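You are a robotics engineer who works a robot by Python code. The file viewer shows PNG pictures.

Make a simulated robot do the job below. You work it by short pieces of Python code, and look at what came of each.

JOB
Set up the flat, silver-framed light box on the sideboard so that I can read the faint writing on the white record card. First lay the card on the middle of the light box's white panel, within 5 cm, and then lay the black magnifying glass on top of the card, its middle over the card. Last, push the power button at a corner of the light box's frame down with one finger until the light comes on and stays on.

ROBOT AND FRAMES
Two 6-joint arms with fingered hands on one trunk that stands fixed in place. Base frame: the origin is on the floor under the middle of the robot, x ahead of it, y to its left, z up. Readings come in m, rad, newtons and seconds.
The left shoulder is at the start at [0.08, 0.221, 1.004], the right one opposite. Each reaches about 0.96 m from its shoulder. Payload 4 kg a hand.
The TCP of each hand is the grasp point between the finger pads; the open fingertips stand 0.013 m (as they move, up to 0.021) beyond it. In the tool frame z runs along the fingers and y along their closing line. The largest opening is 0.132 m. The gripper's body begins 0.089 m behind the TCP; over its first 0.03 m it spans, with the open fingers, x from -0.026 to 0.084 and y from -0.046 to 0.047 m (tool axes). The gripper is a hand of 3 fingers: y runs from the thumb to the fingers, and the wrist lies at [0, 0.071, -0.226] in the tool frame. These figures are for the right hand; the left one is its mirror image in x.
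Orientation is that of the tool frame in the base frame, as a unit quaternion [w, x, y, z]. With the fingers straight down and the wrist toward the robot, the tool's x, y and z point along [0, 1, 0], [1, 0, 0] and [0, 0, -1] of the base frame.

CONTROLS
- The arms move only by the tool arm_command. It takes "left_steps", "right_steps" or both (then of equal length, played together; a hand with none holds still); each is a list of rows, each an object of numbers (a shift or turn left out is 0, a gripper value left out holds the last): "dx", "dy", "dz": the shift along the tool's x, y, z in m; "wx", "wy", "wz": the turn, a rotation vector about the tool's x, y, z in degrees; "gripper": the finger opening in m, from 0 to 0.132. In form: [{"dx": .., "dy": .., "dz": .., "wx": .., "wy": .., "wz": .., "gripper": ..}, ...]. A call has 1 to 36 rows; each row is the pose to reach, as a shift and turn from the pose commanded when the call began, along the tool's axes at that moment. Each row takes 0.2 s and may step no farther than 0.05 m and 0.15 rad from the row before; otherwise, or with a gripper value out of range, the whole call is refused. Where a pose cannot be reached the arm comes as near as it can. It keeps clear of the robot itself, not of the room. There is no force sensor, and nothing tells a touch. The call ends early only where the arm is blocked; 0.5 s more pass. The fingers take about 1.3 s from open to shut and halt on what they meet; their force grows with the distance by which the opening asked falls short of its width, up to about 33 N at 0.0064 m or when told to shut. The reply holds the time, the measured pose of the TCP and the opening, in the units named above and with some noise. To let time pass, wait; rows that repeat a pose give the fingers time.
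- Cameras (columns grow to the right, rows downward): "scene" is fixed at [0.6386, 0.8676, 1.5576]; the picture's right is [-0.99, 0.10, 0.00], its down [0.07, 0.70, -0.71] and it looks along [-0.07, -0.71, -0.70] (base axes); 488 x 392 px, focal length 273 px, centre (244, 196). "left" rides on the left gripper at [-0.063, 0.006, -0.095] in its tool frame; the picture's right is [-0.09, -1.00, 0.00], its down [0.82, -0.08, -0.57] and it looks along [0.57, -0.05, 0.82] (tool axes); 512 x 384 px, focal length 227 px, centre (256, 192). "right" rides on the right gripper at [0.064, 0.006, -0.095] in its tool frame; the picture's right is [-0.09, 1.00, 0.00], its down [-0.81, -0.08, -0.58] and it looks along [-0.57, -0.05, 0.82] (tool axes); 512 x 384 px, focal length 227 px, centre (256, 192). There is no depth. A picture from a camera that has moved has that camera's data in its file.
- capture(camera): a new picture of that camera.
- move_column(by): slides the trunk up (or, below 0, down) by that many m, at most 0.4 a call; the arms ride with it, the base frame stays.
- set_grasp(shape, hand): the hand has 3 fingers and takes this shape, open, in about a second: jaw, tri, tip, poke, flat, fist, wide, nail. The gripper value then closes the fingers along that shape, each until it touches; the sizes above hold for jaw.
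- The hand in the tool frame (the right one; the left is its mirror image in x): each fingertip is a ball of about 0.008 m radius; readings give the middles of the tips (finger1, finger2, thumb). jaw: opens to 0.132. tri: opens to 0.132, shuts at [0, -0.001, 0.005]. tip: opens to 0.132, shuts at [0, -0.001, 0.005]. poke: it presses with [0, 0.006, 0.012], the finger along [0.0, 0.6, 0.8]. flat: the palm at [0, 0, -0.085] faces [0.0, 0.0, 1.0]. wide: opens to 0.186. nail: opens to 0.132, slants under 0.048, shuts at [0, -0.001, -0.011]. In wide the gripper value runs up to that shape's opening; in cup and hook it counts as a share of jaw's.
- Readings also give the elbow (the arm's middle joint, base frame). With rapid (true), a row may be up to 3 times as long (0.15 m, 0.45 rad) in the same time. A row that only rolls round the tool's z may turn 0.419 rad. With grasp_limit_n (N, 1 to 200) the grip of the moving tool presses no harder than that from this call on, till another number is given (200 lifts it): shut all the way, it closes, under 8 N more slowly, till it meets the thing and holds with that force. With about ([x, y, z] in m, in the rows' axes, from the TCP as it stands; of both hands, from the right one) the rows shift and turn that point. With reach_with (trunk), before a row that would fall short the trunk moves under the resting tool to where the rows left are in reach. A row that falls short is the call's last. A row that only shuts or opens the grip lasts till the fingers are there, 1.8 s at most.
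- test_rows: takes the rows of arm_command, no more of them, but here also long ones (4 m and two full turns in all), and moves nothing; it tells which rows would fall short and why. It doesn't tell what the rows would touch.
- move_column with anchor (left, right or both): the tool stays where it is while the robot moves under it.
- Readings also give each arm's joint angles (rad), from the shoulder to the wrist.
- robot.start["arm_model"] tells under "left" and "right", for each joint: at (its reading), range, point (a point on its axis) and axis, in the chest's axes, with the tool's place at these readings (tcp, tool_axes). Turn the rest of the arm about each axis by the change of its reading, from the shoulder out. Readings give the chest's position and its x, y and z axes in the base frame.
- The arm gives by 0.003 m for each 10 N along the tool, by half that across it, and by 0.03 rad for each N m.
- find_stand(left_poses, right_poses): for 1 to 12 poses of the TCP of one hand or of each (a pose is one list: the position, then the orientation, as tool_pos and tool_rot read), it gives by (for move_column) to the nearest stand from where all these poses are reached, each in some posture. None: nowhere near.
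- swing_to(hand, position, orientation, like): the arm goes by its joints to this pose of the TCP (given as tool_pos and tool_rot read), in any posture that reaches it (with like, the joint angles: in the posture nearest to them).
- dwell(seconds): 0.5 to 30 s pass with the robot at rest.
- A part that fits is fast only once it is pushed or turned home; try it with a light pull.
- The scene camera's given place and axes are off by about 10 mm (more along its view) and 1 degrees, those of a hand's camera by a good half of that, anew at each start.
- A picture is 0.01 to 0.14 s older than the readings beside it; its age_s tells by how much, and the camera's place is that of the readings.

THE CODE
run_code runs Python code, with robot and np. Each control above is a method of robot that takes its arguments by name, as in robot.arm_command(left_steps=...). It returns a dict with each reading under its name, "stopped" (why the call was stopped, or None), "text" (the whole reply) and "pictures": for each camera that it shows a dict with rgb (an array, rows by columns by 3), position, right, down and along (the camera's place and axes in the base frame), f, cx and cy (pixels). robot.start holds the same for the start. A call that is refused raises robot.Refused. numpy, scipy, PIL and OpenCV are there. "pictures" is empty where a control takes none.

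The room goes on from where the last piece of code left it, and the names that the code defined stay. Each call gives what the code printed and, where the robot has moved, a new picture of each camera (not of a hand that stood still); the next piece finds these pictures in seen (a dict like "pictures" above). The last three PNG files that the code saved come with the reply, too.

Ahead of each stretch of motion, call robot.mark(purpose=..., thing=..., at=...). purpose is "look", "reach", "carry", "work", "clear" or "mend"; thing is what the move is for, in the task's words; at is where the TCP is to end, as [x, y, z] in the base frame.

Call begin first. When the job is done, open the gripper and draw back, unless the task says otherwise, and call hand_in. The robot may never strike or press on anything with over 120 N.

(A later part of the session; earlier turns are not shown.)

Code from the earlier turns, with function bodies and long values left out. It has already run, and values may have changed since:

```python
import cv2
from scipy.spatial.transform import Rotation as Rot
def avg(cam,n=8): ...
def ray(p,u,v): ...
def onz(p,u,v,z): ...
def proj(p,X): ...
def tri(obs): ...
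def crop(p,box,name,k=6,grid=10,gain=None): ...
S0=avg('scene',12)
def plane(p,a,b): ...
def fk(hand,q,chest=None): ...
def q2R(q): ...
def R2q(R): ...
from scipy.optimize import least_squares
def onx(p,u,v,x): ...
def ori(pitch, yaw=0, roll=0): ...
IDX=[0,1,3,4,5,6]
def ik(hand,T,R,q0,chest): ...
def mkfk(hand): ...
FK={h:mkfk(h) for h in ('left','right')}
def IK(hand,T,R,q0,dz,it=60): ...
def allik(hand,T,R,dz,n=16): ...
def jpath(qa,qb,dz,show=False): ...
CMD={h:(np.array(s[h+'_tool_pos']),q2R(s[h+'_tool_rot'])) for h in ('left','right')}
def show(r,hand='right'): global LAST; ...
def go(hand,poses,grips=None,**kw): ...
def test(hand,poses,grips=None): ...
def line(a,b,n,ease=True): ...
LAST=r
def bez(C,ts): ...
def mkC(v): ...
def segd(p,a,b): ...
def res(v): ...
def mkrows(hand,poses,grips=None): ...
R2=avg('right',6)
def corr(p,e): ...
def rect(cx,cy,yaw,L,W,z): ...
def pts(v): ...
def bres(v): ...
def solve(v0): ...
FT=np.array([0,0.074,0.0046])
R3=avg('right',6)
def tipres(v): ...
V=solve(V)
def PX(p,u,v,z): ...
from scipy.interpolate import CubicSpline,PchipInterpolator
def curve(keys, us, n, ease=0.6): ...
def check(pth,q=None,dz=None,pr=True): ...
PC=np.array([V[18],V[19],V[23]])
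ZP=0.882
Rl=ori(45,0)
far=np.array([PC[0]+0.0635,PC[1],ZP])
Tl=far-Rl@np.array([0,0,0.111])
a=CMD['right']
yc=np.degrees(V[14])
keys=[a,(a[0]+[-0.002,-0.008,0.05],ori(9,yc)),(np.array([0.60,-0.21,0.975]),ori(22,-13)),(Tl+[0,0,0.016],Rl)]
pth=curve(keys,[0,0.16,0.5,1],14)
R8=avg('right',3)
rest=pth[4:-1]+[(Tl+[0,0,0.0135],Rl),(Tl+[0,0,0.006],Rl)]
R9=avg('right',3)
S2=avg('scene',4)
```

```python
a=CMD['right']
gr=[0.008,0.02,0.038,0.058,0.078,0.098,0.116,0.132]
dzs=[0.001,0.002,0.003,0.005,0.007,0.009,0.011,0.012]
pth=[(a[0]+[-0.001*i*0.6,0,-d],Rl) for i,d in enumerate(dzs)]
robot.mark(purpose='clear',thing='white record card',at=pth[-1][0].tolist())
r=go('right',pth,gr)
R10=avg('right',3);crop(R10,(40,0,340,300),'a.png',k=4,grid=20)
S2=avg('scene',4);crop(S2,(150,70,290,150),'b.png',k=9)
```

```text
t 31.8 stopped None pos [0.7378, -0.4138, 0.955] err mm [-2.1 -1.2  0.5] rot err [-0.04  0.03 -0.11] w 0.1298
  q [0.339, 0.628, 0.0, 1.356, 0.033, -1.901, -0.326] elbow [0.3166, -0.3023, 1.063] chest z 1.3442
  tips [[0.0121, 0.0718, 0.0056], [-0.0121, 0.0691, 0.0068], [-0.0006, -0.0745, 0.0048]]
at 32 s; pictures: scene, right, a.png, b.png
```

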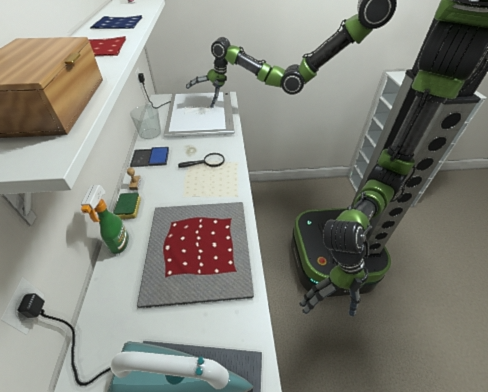

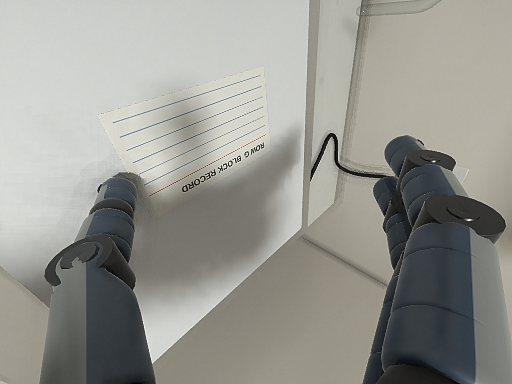

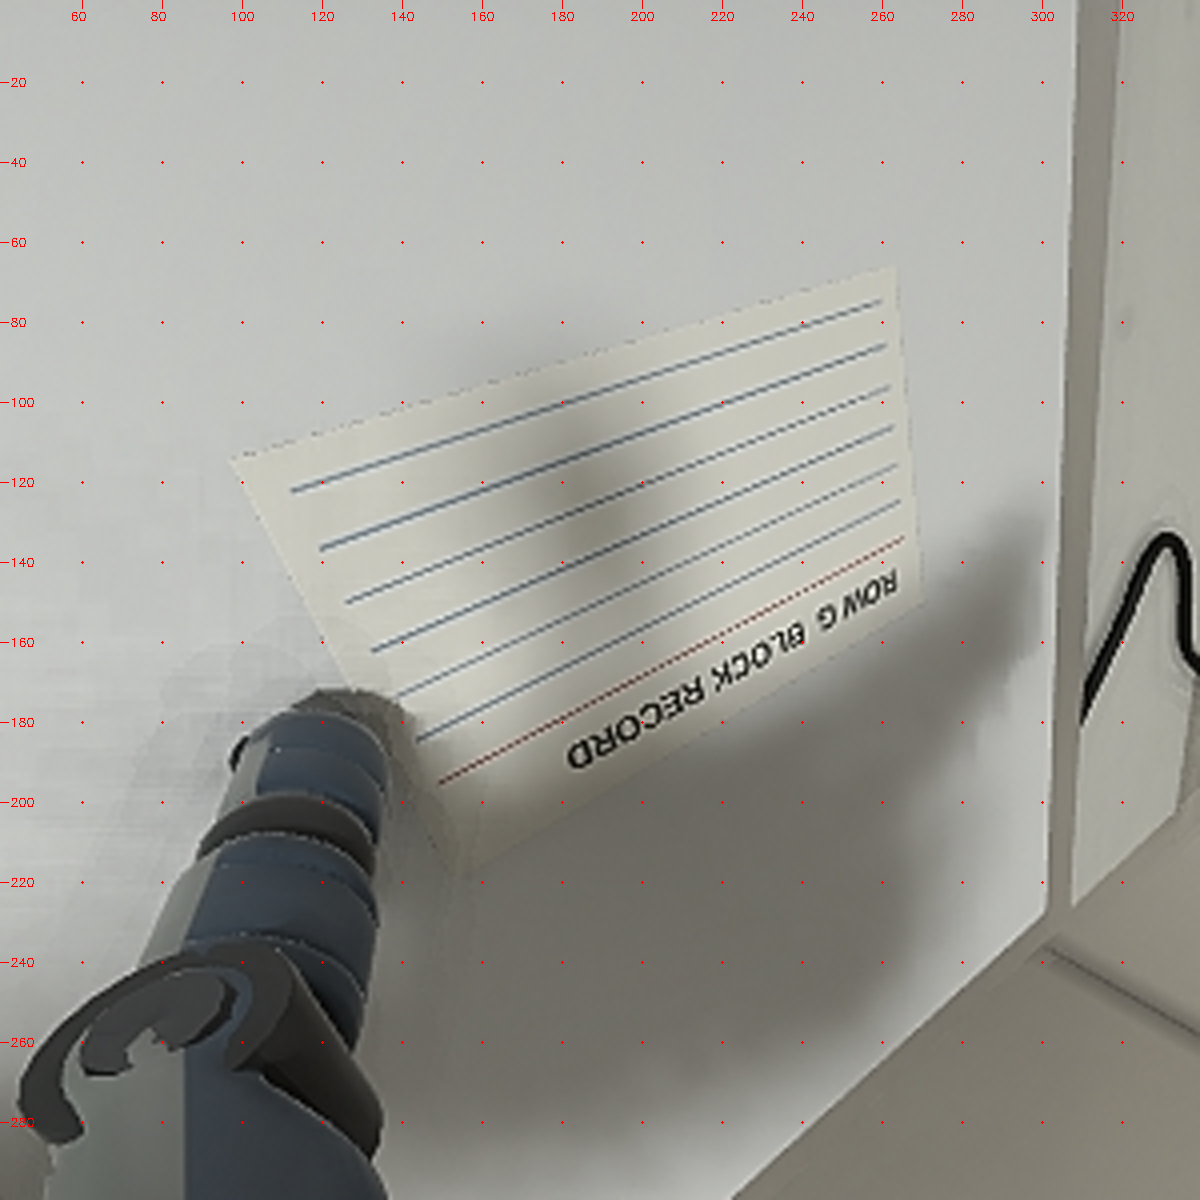

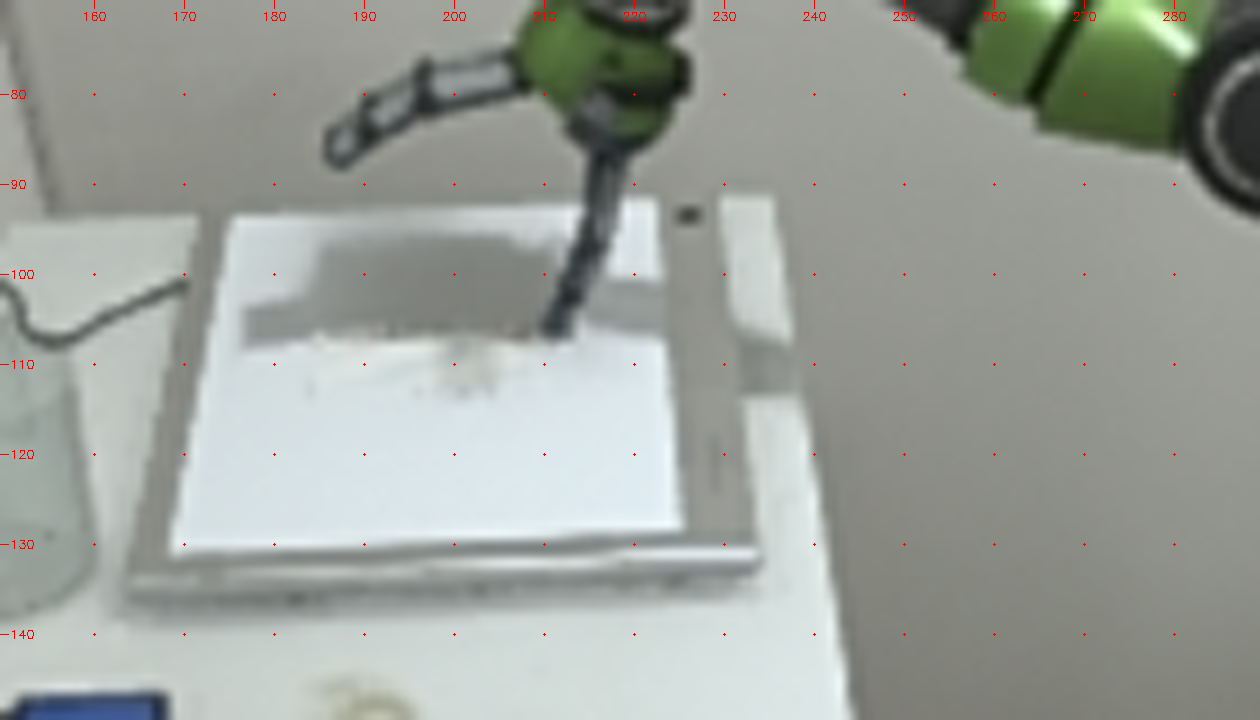

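```python
C=np.array([PX(R10,u,v,0.882) for u,v in [(96.5,114.5),(155.5,219.5),(270.5,150),(263,66)]]);print(C,C.mean(0),[np.linalg.norm(C[i]-C[i-1]).round(4) for i in range(4)],'panel',PC,PX(R10,301,227.7,0.8815),pts(V)['p3'])
CARD=C.mean(0)
def SX(u,v,z): return onz(corr(S0,V[0:6]),u+.5,v+.5,z)
for z in (0.868,0.875):
    print('lens',SX(214,159.3,z),'L',SX(203,159.3,z),'R',SX(224.7,159.3,z),'handle end',SX(177.5,165,z),'neck',SX(202,161.2,z))
crop(S2,(170,145,235,178),'a.png',k=18,grid=5)
crop(R3,(330,0,460,60),'b.png',k=9)
crop(R2,(100,0,230,60),'c.png',k=9)
```

```text
[[ 0.7   -0.375  0.882]
 [ 0.704 -0.452  0.882]
 [ 0.831 -0.447  0.882]
 [ 0.828 -0.371  0.882]] [ 0.766 -0.411  0.882] [np.float64(0.1279), np.float64(0.0776), np.float64(0.1264), np.float64(0.0761)] panel [ 0.759 -0.413  0.881] [ 0.889 -0.601  0.881] [ 0.887 -0.602  0.881]
lens [ 0.687 -0.015  0.868] L [ 0.732 -0.02   0.868] R [ 0.643 -0.011  0.868] handle end [0.832 0.007 0.868] neck [ 0.735 -0.008  0.868]
lens [ 0.686 -0.006  0.875] L [ 0.731 -0.011  0.875] R [ 0.643 -0.002  0.875] handle end [0.831 0.016 0.875] neck [0.735 0.001 0.875]
at 32 s; pictures: a.png, b.png, c.png
```

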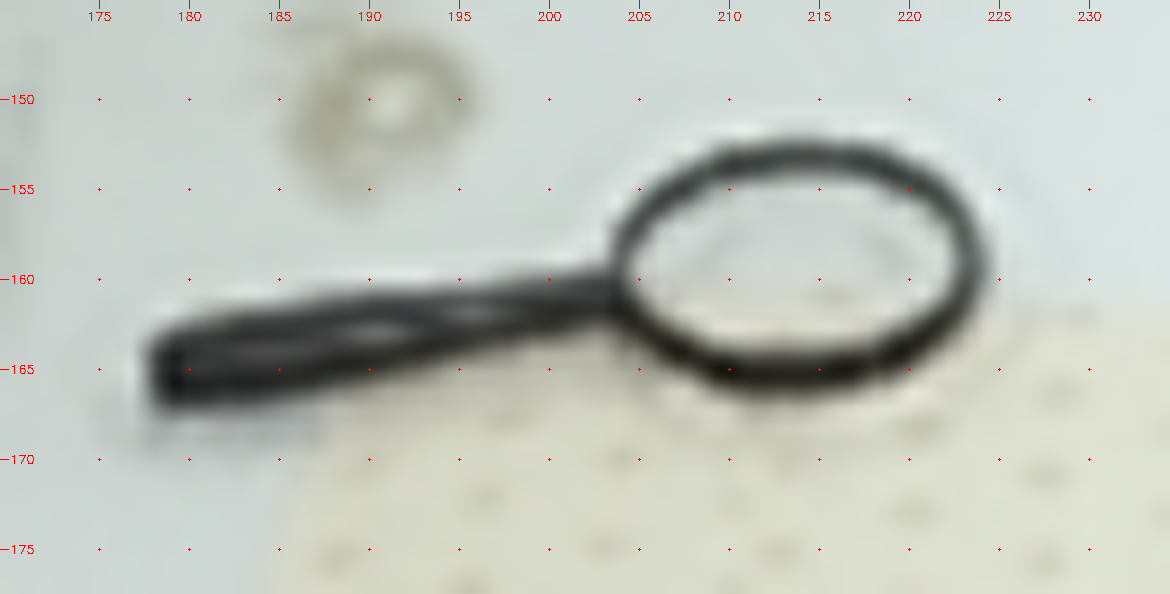

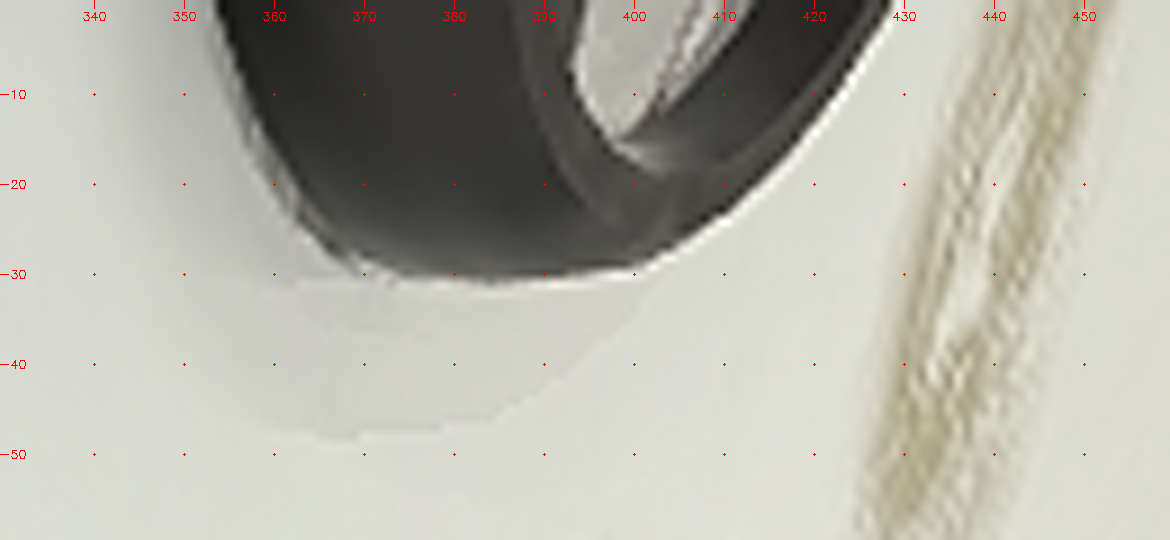

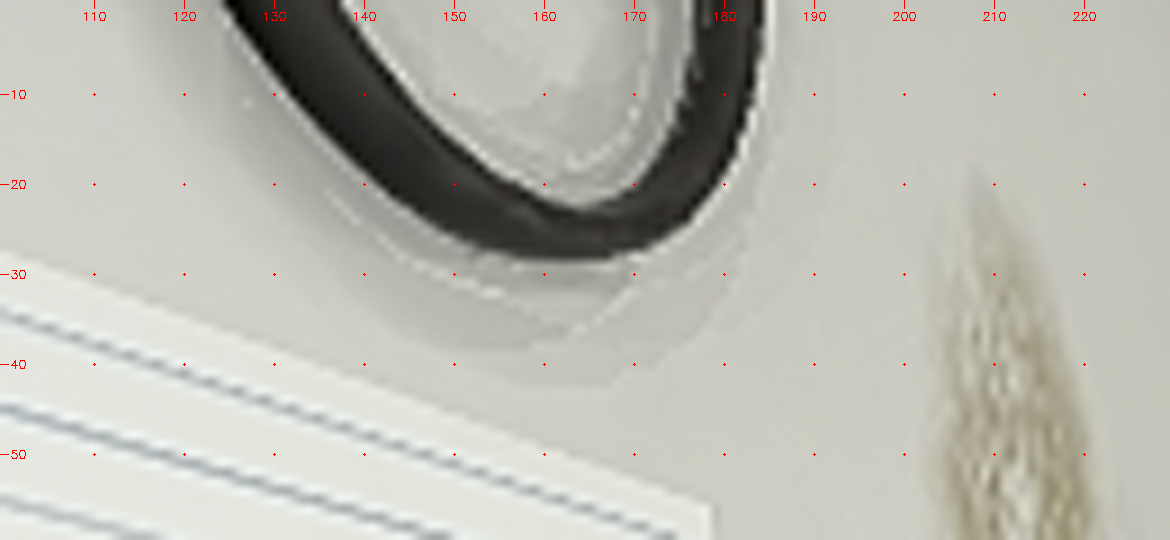

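```python
print('jug',SX(149,133.5,0.86),SX(160,132,0.86),SX(138.5,135,0.86))
LC=np.array([0.687,-0.013,0.869]);PSI=8.6;um=np.array([np.cos(np.radians(PSI)),np.sin(np.radians(PSI)),0])
G=LC+um*0.069
qn=np.array(LAST['right_joint angles']);qg=[-0.4,0.9,0,0.9,-0.75,-1.6,-1.4]
for dz in (0.12,0.17,0.22,0.34):
  for tilt in (5,8):
    q1,e1=IK('right',G+[0,0,0.006],ori(90-tilt,PSI,-90),qg,dz)
    q2,e2=IK('right',CARD+um*0.049+[0,0,0.016],ori(90-tilt,12,-90),qg,dz)
    q3,e3=IK('right',np.array([0.609,-0.578,0.9]),ori(70,-30,-90),qg,dz)
    print(dz,tilt,q1[IDX],round(e1,4),q2[IDX],round(e2,4),q3[IDX],round(e3,4))
pre=(G+[-0.035,-0.005,0.105],ori(72,PSI,-90))
for dz in (0.34,0.17):
    q1,e1=IK('right',*pre,qg,dz);print(q1,e1)
q1,e1=IK('right',*pre,qg,0.34)
for t in np.linspace(0,1,11):
    T,A,P,_=FK['right'](qn+(q1-qn)*t,0.34);print(T,'th',T+A@[0,-0.075,0.004],'f',T+A@FT,'wr',P[5])
```

```text
jug [ 0.983 -0.247  0.86 ] [ 0.934 -0.255  0.86 ] [ 1.03 -0.24  0.86]
0.12 5 [-0.417  1.229  0.639 -0.74  -1.903 -1.512] 0.0001 [ 0.167  1.29   0.581 -0.612 -1.513 -1.994] 0.0 [ 0.478  0.799  1.58  -0.779 -1.94  -1.857] 0.0001
0.12 8 [-0.422  1.166  0.767 -0.758 -1.913 -1.522] 0.0 [ 0.173  1.221  0.721 -0.591 -1.532 -2.006] 0.0001 [ 0.478  0.799  1.58  -0.779 -1.94  -1.857] 0.0001
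0.17 5 [-0.417  1.182  0.59  -0.72  -1.831 -1.445] 0.0001 [ 0.167  1.233  0.552 -0.617 -1.443 -1.944] 0.0 [ 0.478  0.717  1.566 -0.755 -1.87  -1.786] 0.0
0.17 8 [-0.422  1.112  0.729 -0.738 -1.846 -1.457] 0.0 [ 0.173  1.16   0.698 -0.595 -1.463 -1.96 ] 0.0001 [ 0.478  0.717  1.566 -0.755 -1.87  -1.786] 0.0
0.22 5 [-0.417  1.17   0.469 -0.702 -1.73  -1.356] 0.0001 [ 0.167  1.213  0.449 -0.63  -1.342 -1.871] 0.0 [ 0.478  0.646  1.531 -0.736 -1.792 -1.712] 0.0
0.22 8 [-0.422  1.082  0.644 -0.72  -1.76  -1.378] 0.0 [ 0.173  1.122  0.63  -0.604 -1.375 -1.899] 0.0001 [ 0.478  0.646  1.531 -0.736 -1.792 -1.712] 0.0
0.34 5 [-0.417  1.217  0.035 -0.68  -1.427 -1.112] 0.034 [ 0.167  1.01   0.535 -0.619 -1.24  -1.818] 0.0253 [ 0.479  0.529  1.363 -0.714 -1.577 -1.522] 0.0
0.34 8 [-0.421  1.204  0.06  -0.711 -1.396 -1.073] 0.1403 [ 0.173  1.348  0.035 -0.751 -0.899 -1.514] 0.0125 [ 0.479  0.529  1.363 -0.714 -1.577 -1.522] 0.0
[-0.454  0.771  0.     1.162 -0.778 -1.801 -1.392] 0.00017036601354708175
[-0.454  0.988  0.     1.27  -0.864 -2.007 -1.644] 0.006271848032848396
[ 0.739 -0.413  0.957] th [ 0.689 -0.413  0.901] f [ 0.794 -0.413  1.007] wr [ 0.628 -0.414  1.167]
[ 0.752 -0.371  0.957] th [ 0.702 -0.383  0.903] f [ 0.808 -0.359  1.005] wr [ 0.646 -0.371  1.169]
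[ 0.762 -0.328  0.957] th [ 0.713 -0.352  0.905] f [ 0.816 -0.304  1.002] wr [ 0.661 -0.327  1.171]
[ 0.768 -0.285  0.957] th [ 0.723 -0.32   0.909] f [ 0.818 -0.249  0.998] wr [ 0.672 -0.281  1.173]
[ 0.771 -0.242  0.957] th [ 0.73  -0.288  0.913] f [ 0.815 -0.195  0.994] wr [ 0.679 -0.234  1.175]
[ 0.77  -0.2    0.958] th [ 0.736 -0.255  0.919] f [ 0.807 -0.144  0.989] wr [ 0.682 -0.186  1.177]
[ 0.765 -0.158  0.959] th [ 0.74  -0.221  0.927] f [ 0.795 -0.095  0.984] wr [ 0.682 -0.138  1.179]
[ 0.758 -0.118  0.961] th [ 0.741 -0.187  0.935] f [ 0.778 -0.049  0.979] wr [ 0.677 -0.09   1.182]
[ 0.748 -0.08   0.964] th [ 0.74  -0.152  0.946] f [ 0.758 -0.007  0.975] wr [ 0.669 -0.042  1.184]
[ 0.735 -0.043  0.968] th [ 0.738 -0.117  0.957] f [0.736 0.031 0.971] wr [0.657 0.005 1.186]
[ 0.72  -0.008  0.974] th [ 0.733 -0.082  0.97 ] f [0.71  0.066 0.97 ] wr [0.641 0.052 1.189]
at 32 s; pictures: none, as the robot has not moved
```

```python
pre=(G+[-0.032,-0.005,0.085],ori(72,PSI,-90))
print(IK('right',*pre,qg,0.21))
q1,e1=IK('right',*pre,qg,0.34)
a=CMD['right'];pth=[];N=15
T0f,R0f=FK['right'](qn,0.34)[:2]
for i in range(1,N+1):
    t=i/N;u=0.45*t+0.55*(3*t*t-2*t**3)
    T,A=FK['right'](qn+(q1-qn)*u,0.34)[:2]
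    T=T+(a[0]-T0f)*(1-u)+np.array([-0.012*np.sin(np.pi*u),0,0.03*np.sin(np.pi*u**0.6)])
    pth.append((T,A))
pth[-1]=pre
check(pth)
gr=[None,None]+list(np.linspace(0.125,0.044,10))+[None]*3
t=test('right',pth)
robot.mark(purpose='reach',thing='black magnifying glass',at=G.tolist())
if 'every row is in reach' in t['text']:
    r=go('right',pth,gr)
    R11=avg('right',5);crop(R11,(130,0,400,260),'a.png',k=5,grid=20)
```

```text
(array([-0.452,  0.903,  0.   ,  1.247, -0.827, -1.951, -1.557]), np.float64(4.097526068875597e-06))
[ 0.744 -0.397  0.966] [ 0.309  0.641  1.362  0.003 -1.918 -0.363] 0.0 el [ 0.325 -0.298  1.067] step 0.02 0.061
[ 0.749 -0.376  0.973] [ 0.27   0.649  1.369 -0.037 -1.933 -0.417] 0.0 el [ 0.33  -0.29   1.069] step 0.022 0.085
[ 0.753 -0.351  0.977] [ 0.223  0.657  1.373 -0.087 -1.941 -0.484] 0.0 el [ 0.335 -0.278  1.071] step 0.026 0.104
[ 0.757 -0.321  0.979] [ 0.169  0.663  1.372 -0.144 -1.944 -0.561] 0.0 el [ 0.339 -0.265  1.073] step 0.03 0.12
[ 0.76  -0.288  0.979] [ 0.108  0.669  1.367 -0.208 -1.941 -0.645] 0.0 el [ 0.343 -0.249  1.074] step 0.033 0.133
[ 0.761 -0.254  0.977] [ 0.044  0.675  1.356 -0.275 -1.932 -0.735] 0.0 el [ 0.346 -0.232  1.076] step 0.035 0.142
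[ 0.76  -0.218  0.974] [-0.024  0.682  1.34  -0.344 -1.918 -0.825] 0.0 el [ 0.348 -0.215  1.078] step 0.036 0.148
[ 0.758 -0.182  0.971] [-0.092  0.689  1.317 -0.412 -1.899 -0.915] 0.0 el [ 0.349 -0.196  1.08 ] step 0.036 0.15
[ 0.755 -0.148  0.967] [-0.16   0.699  1.289 -0.48  -1.877 -1.001] 0.0 el [ 0.349 -0.178  1.082] step 0.035 0.149
[ 0.75  -0.116  0.963] [-0.224  0.711  1.257 -0.543 -1.854 -1.081] 0.0 el [ 0.348 -0.16   1.086] step 0.033 0.144
[ 0.744 -0.086  0.96 ] [-0.284  0.723  1.223 -0.603 -1.83  -1.155] 0.0 el [ 0.347 -0.143  1.089] step 0.03 0.135
[ 0.739 -0.06   0.957] [-0.338  0.735  1.189 -0.657 -1.807 -1.22 ] 0.0 el [ 0.346 -0.128  1.092] step 0.027 0.123
[ 0.733 -0.038  0.955] [-0.385  0.747  1.158 -0.703 -1.788 -1.275] 0.0 el [ 0.344 -0.115  1.096] step 0.023 0.107
[ 0.727 -0.021  0.954] [-0.424  0.757  1.132 -0.741 -1.772 -1.32 ] 0.0 el [ 0.342 -0.104  1.099] step 0.018 0.088
[ 0.723 -0.008  0.954] [-0.452  0.765  1.112 -0.77  -1.76  -1.353] 0.0 el [ 0.34  -0.095  1.101] step 0.014 0.065
every row is in reach
right fingertips at the last pose, as now bent (base frame): [[0.701, 0.061, 0.946], [0.724, 0.065, 0.952], [0.734, -0.083, 0.95]]
t 36.2 stopped None pos [0.7232, -0.0101, 0.9536] err mm [-0.  -2.4 -0.4] rot err [-0.05  0.11 -0.24] w 0.043
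  q [-0.447, 0.759, 0.0, 1.136, -0.773, -1.77, -1.365] elbow [0.3376, -0.0969, 1.0985] chest z 1.3435
  tips [[0.0129, 0.03, 0.0061], [-0.0121, 0.0301, 0.0056], [-0.0005, -0.0309, 0.004]]
at 36 s; pictures: scene, right, a.png
```

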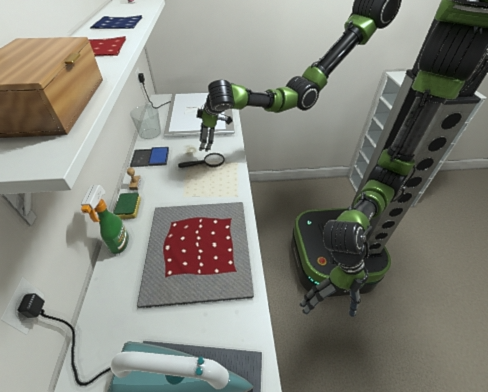

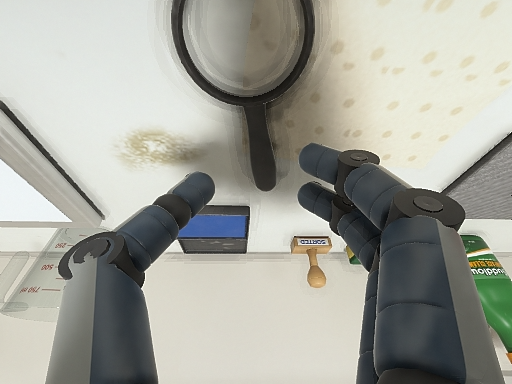

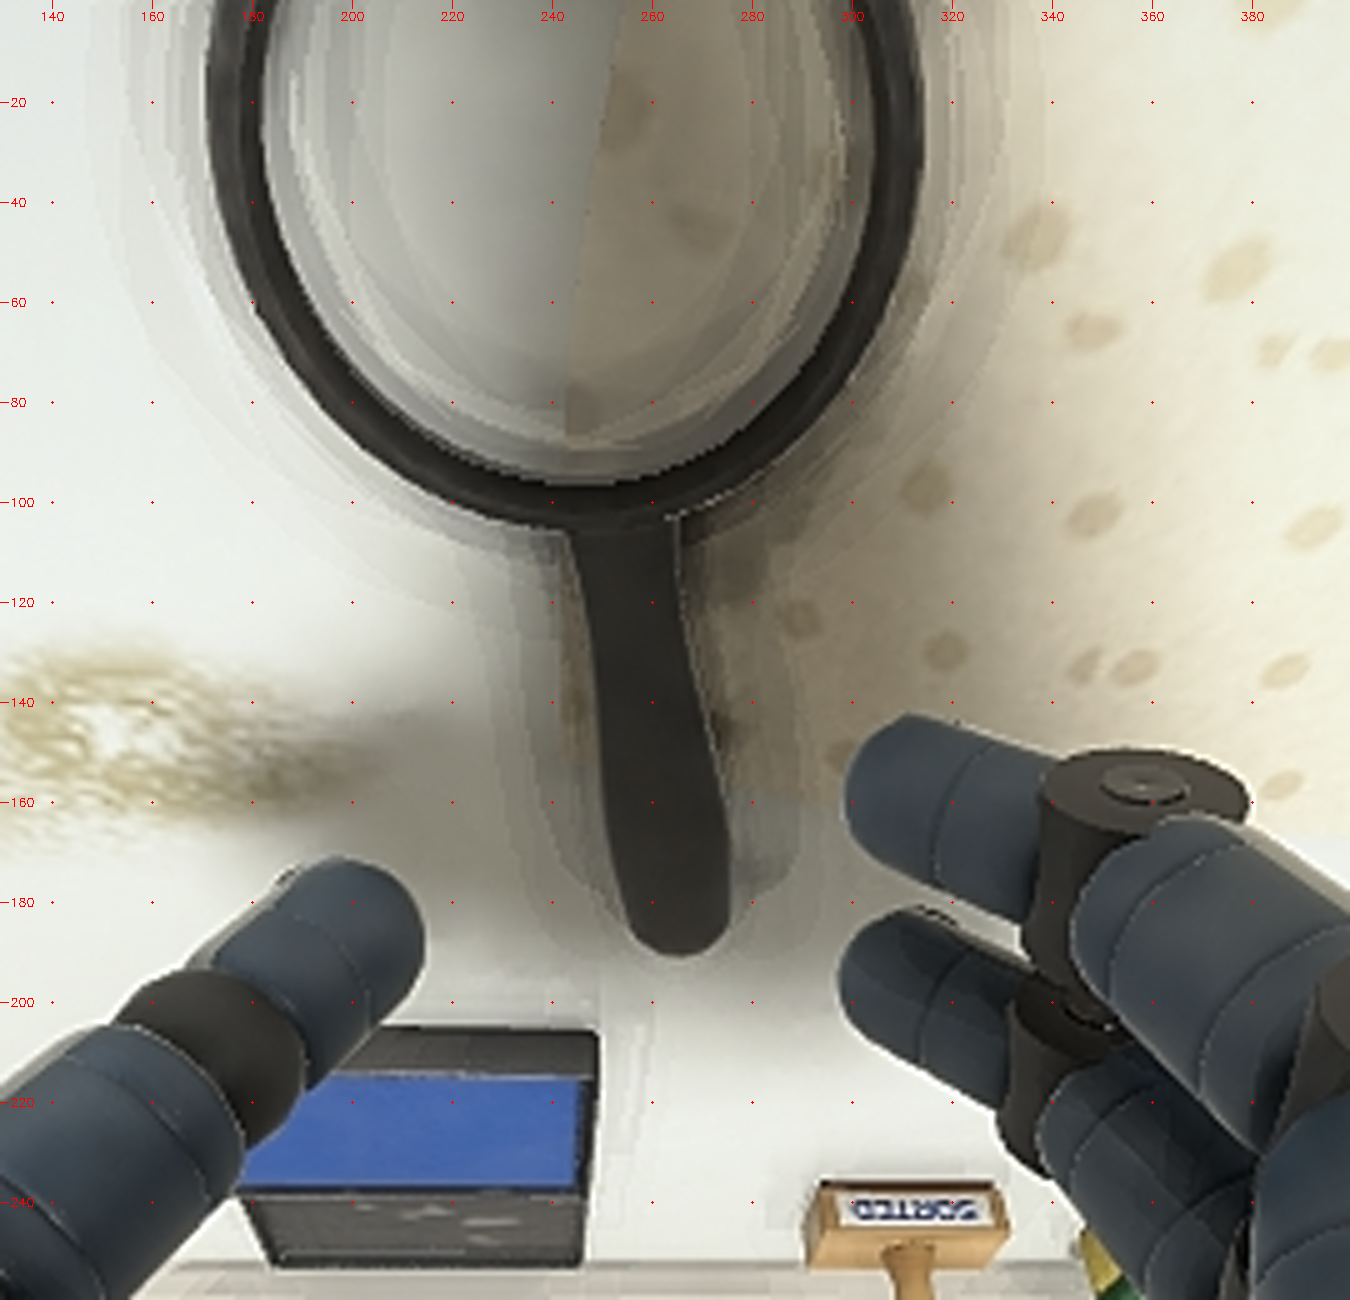

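```python
def contour(p,box,thr=90):
    g=p['rgb'].mean(2);x0,y0,x1,y1=box
    m=(g<thr).astype(np.uint8)
    return m
# outer silhouette points, picked from dark masks
def outer(p,box,thr,centre,angs):
    from scipy.ndimage import map_coordinates
    g=p['rgb'].mean(2).astype(float);out=[]
    for a in np.radians(angs):
        rr=np.arange(0,140,0.1);u=centre[0]+rr*np.cos(a);v=centre[1]+rr*np.sin(a)
        ok=(u>box[0])&(u<box[2])&(v>box[1])&(v<box[3]);u,v=u[ok],v[ok]
        val=map_coordinates(g,[v,u],order=1);i=np.where(val<thr)[0]
        if len(i) and i[-1]<len(u)-5: out.append((u[i[-1]],v[i[-1]]))
    return np.array(out)
sil=[(R11,outer(R11,(160,0,325,112),85,(243,20),list(range(-10,46,8))+list(range(100,195,8)))),
     (R2,outer(R2,(115,0,195,35),120,(158,1),range(5,180,12))),
     (R3,outer(R3,(345,0,432,36),120,(390,1),range(5,180,12)))]
def rimres(w):
    out=[];th=np.linspace(0,2*np.pi,180,endpoint=False)
    for p,sp in sil:
        pc=corr(p,V[6:12]);U=[]
        for z in (w[3],w[4]):
            X=np.c_[w[0]+w[2]*np.cos(th),w[1]+w[2]*np.sin(th),np.full(180,z)]-pc['position'];al=X@pc['along']
            U.append(np.c_[pc['cx']+pc['f']*(X@pc['right'])/al,pc['cy']+pc['f']*(X@pc['down'])/al]-.5)
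        H=cv2.convexHull(np.vstack(U).astype(np.float32))
        out+=[cv2.pointPolygonTest(H,(float(u),float(v)),True) for u,v in sp]
    return np.array(out)
o=least_squares(rimres,[0.687,-0.013,0.043,0.862,0.875],diff_step=None,x_scale=0.001,jac=lambda w:np.array([(rimres(w+d)-rimres(w-d))/4e-4 for d in np.eye(5)*2e-4]).T)
print(np.round(o.x,4).tolist(),np.abs(o.fun).max(),o.fun.std());RIM=o.x
zm=(RIM[3]+RIM[4])/2
for v,(ul,ur) in [(108,(243.7,265)),(120,(246.7,266)),(140,(249,270)),(160,(250.5,274.3)),(175,(252.5,275.7))]:
    A_,B_=PX(R11,ul,v,zm),PX(R11,ur,v,zm);M=(A_+B_)/2;print(np.round(M,4).tolist(),round(np.linalg.norm(A_-B_),4),round(np.linalg.norm(M[:2]-RIM[:2]),4),np.degrees(np.arctan2(M[1]-RIM[1],M[0]-RIM[0])).round(1))
print('end',PX(R11,265.5,190.5,zm+0.006))
print('sheet',PX(R11,252,10,0.86),PX(R11,242,150,0.86),PX(R11,390,166,0.86))
```

```text
[0.6865, -0.0165, 0.0419, 0.8607, 0.8724] 1.1517596797061038 0.5932407765915553
[0.734, -0.0072, 0.8666] 0.0168 0.0485 11.1
[0.7451, -0.0049, 0.8666] 0.016 0.0597 11.2
[0.7661, -0.0007, 0.8666] 0.019 0.0812 11.2
[0.7913, 0.0041, 0.8666] 0.0237 0.1068 11.1
[0.8138, 0.0078, 0.8666] 0.025 0.1296 10.8
end [0.833 0.011 0.873]
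sheet [ 0.673 -0.012  0.86 ] [ 0.785 -0.016  0.86 ] [0.802 0.145 0.86 ]
at 36 s; pictures: none, as the robot has not moved
```

```python
PSI=11.1;um=np.array([np.cos(np.radians(PSI)),np.sin(np.radians(PSI)),0])
LC=np.array([RIM[0],RIM[1],0.867]);GD=0.072
Rg=ori(84.5,PSI,-90)
tipc=LC+um*GD;tipc[2]=0.8600+0.008+0.0012+0.001
Tg=tipc-Rg@np.array([0,0,0.0052]);print(Tg)
robot.mark(purpose='reach',thing='black magnifying glass',at=Tg.tolist())
r=robot.move_column(by=-0.13,anchor='right');show(r);print(r['left_tool_pos'],r['left_elbow'])
a=CMD['right']
pth=curve([a,(Tg+[-0.004,-0.001,0.04],ori(82,PSI,-90)),(Tg+[0,0,0.016],Rg)],[0,0.62,1],6)
check(pth+[(Tg,Rg)])
t=test('right',pth+[(Tg,Rg)])
```

```text
[ 0.757 -0.003  0.875]
t 38.7 stopped None pos [0.7221, -0.009, 0.9536] err mm [-1.1 -1.3 -0.4] rot err [-0.05  0.11 -0.24] w 0.043
  q [-0.449, 0.901, 0.0, 1.267, -0.833, -1.96, -1.569] elbow [0.3669, -0.082, 1.0122] chest z 1.2154
  tips [[0.0129, 0.03, 0.0061], [-0.0121, 0.0301, 0.0056], [-0.0005, -0.0309, 0.004]]
[0.3858, 0.5985, 0.6855] [0.1325, 0.2772, 0.846]
[ 0.731 -0.007  0.947] [-0.443  0.937  1.159 -0.806 -1.932 -1.554] 0.0 el [ 0.375 -0.082  1.025] step 0.01 0.043
[ 0.741 -0.005  0.936] [-0.433  0.994  1.019 -0.777 -1.901 -1.546] 0.0 el [ 0.386 -0.081  1.044] step 0.015 0.06
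[ 0.75  -0.004  0.923] [-0.424  1.054  0.864 -0.751 -1.86  -1.526] 0.0 el [ 0.396 -0.079  1.064] step 0.016 0.055
[ 0.754 -0.003  0.91 ] [-0.419  1.098  0.739 -0.732 -1.823 -1.496] 0.0 el [ 0.402 -0.078  1.079] step 0.014 0.036
[ 0.756 -0.003  0.898] [-0.417  1.129  0.644 -0.72  -1.791 -1.468] 0.0 el [ 0.406 -0.077  1.09 ] step 0.011 0.022
[ 0.757 -0.003  0.891] [-0.417  1.141  0.6   -0.716 -1.772 -1.452] 0.0 el [ 0.408 -0.077  1.095] step 0.007 0.008
[ 0.757 -0.003  0.875] [-0.417  1.136  0.563 -0.71  -1.741 -1.424] 0.0 el [ 0.407 -0.077  1.093] step 0.016 0.0
every row is in reach
right fingertips at the last pose, as now bent (base frame): [[0.739, 0.022, 0.868], [0.762, 0.027, 0.871], [0.762, -0.036, 0.872]]
at 39 s; pictures: scene, left
```

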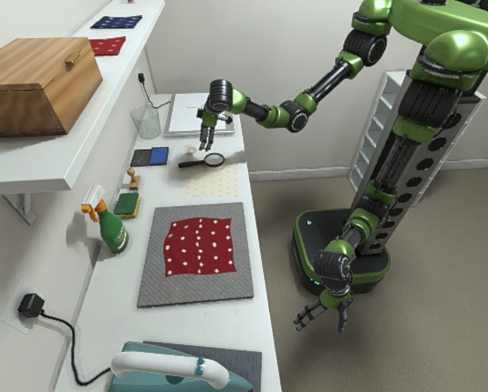

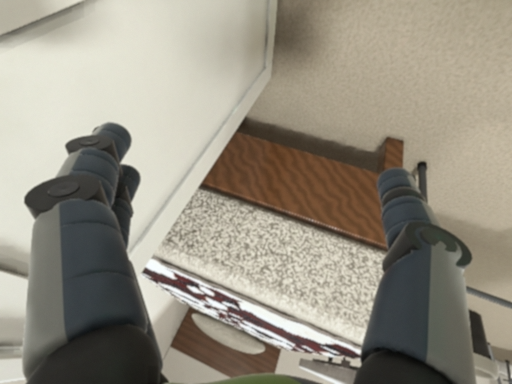

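```python
Tg2=Tg+[0.0005,0.0018,0.0006]
pth=curve([a,(Tg2+[-0.004,-0.001,0.04],ori(82,PSI,-90)),(Tg2+[0,0,0.014],Rg),(Tg2,Rg)],[0,0.48,0.78,1],8)
r=go('right',pth)
def tips(r=None):
    r=r or LAST;return np.array([np.array(r['right_tool_pos'])+q2R(r['right_tool_rot'])@np.array(x) for x in r['right_fingertips']])
print(np.round(tips(),4).tolist())
R12=avg('right',4);crop(R12,(130,0,400,300),'a.png',k=4,grid=20)
```

```text
t 40.6 stopped None pos [0.757, -0.0037, 0.8766] err mm [-0.2 -2.7  0.6] rot err [-0.31  0.06  0.03] w 0.0433
  q [-0.415, 1.131, 0.0, 0.59, -0.719, -1.754, -1.438] elbow [0.4059, -0.0761, 1.0906] chest z 1.2155
  tips [[0.0129, 0.03, 0.0061], [-0.0121, 0.0301, 0.0056], [-0.0005, -0.0309, 0.004]]
[[0.7392, 0.0233, 0.8692], [0.7635, 0.0282, 0.872], [0.7638, -0.0339, 0.8728]]
at 41 s; pictures: scene, right, a.png
```

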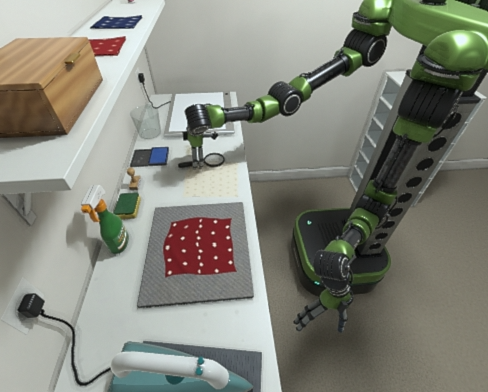

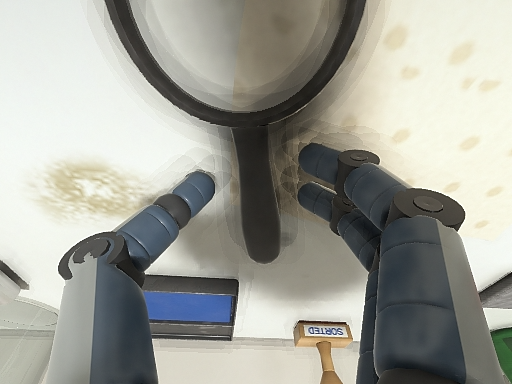

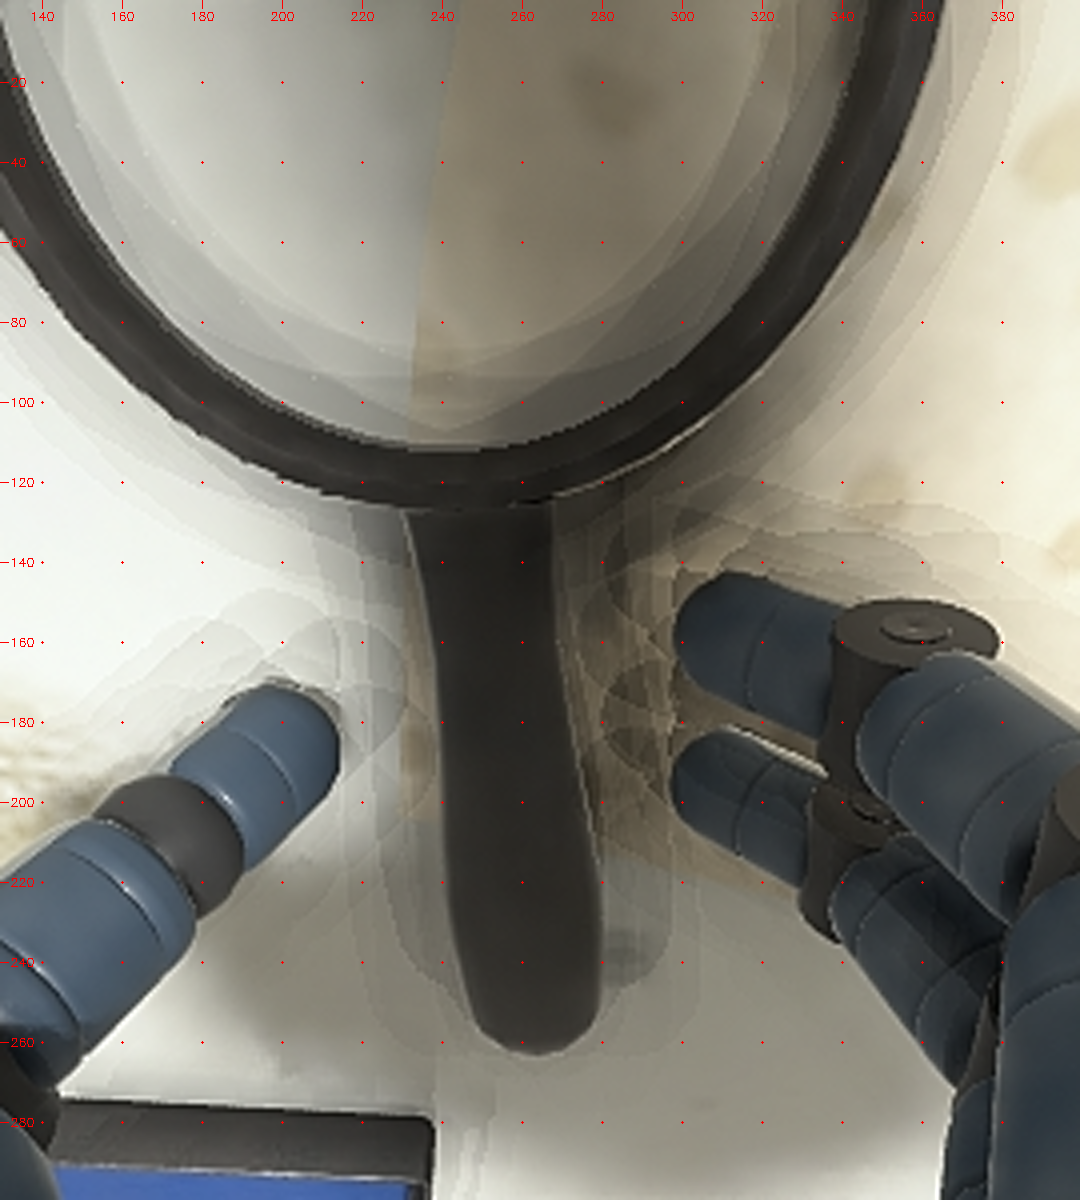

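```python
Tg3=Tg2+[0,0,-0.003]
r=go('right',[(Tg3,Rg),(Tg3,Rg)],[0.036,0.0],grasp_limit_n=18)
print(np.round(tips(),4).tolist())
R13=avg('right',3);crop(R13,(130,0,400,300),'a.png',k=4,grid=20)
```

```text
t 41.9 stopped None pos [0.7575, -0.0041, 0.8741] err mm [ 0.3 -3.1  1.1] rot err [-0.31  0.06  0.03] w 0.0227
  q [-0.415, 1.127, 0.0, 0.592, -0.717, -1.752, -1.436] elbow [0.4053, -0.0763, 1.0883] chest z 1.2155
  tips [[0.0117, 0.0165, 0.0041], [-0.0117, 0.0165, 0.0044], [-0.0002, -0.0135, 0.001]]
[[0.7433, 0.0099, 0.8688], [0.7662, 0.0144, 0.8707], [0.7604, -0.0173, 0.8732]]
at 42 s; pictures: scene, right, a.png
```

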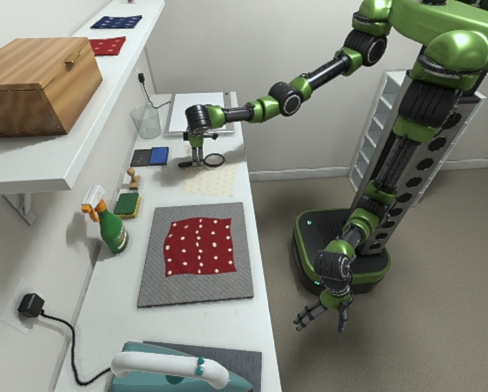

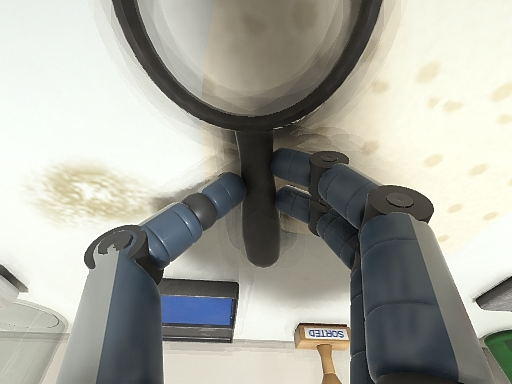

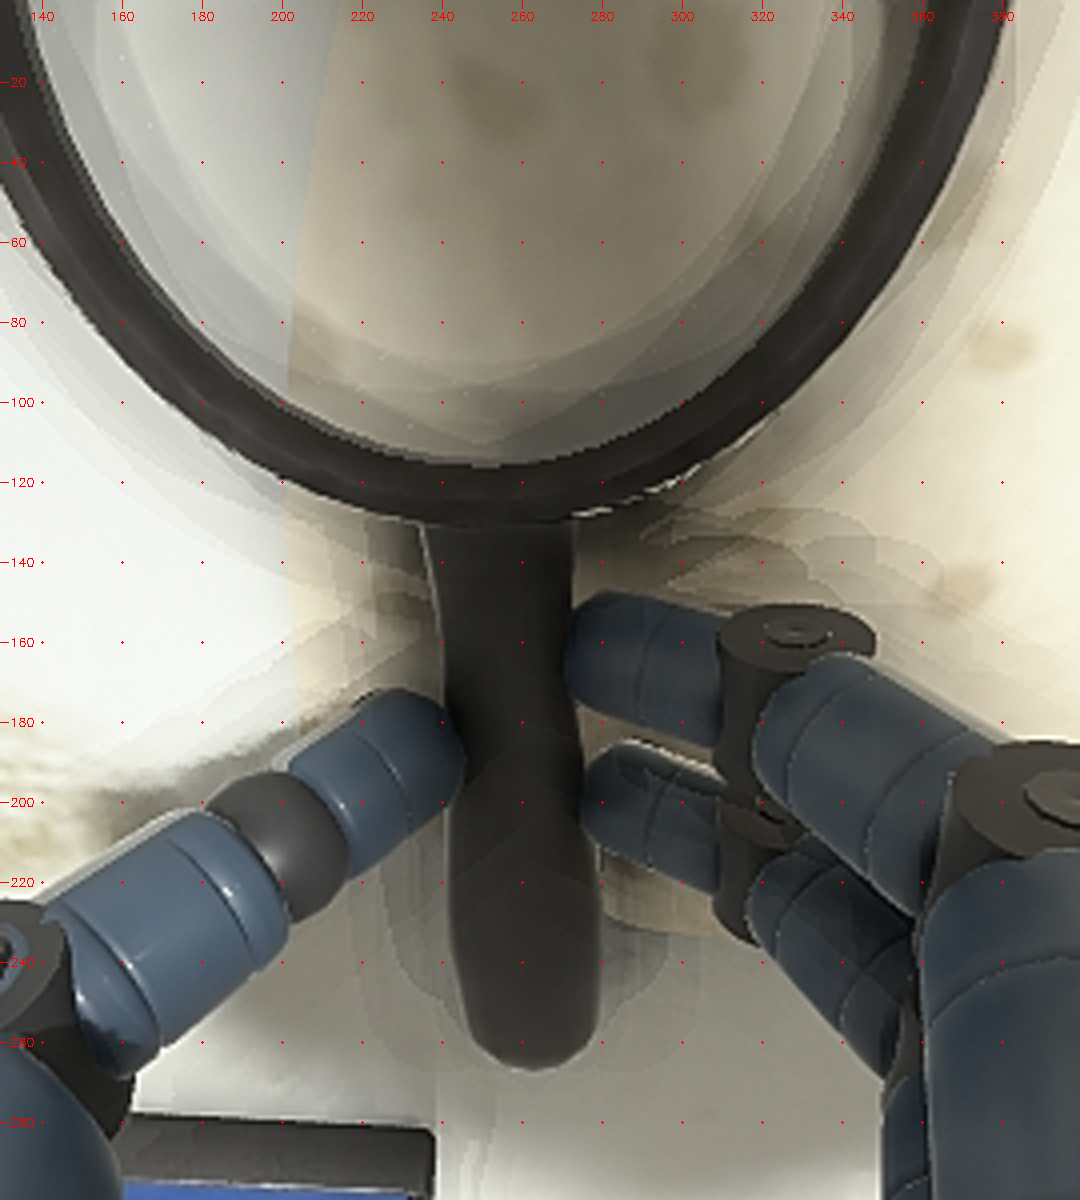

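```python
TG=np.array(LAST['right_tool_pos']);RG=q2R(LAST['right_tool_rot'])
robot.mark(purpose='carry',thing='black magnifying glass',at=(CARD+um*0.052+[0,0,0.015]).tolist())
r=go('right',[(Tg3+[0,0,d],Rg) for d in (0.004,0.011,0.019,0.027)])
print(np.round(tips(),4).tolist())
R14=avg('right',3);S3=avg('scene',6);crop(S3,(165,130,255,210),'a.png',k=12);crop(S0,(165,130,255,210),'b.png',k=12)
```

```text
t 43.2 stopped None pos [0.7565, -0.0018, 0.899] err mm [-0.7 -0.8 -1. ] rot err [-0.19 -0.05  0.04] w 0.0197
  q [-0.419, 1.134, 0.0, 0.649, -0.728, -1.801, -1.477] elbow [0.4043, -0.0777, 1.091] chest z 1.2155
  tips [[0.012, 0.0152, 0.004], [-0.0115, 0.0154, 0.0041], [0.0003, -0.0146, 0.0018]]
[[0.7422, 0.0109, 0.8938], [0.7651, 0.0156, 0.896], [0.7592, -0.0162, 0.8972]]
at 43 s; pictures: scene, right, a.png, b.png
```

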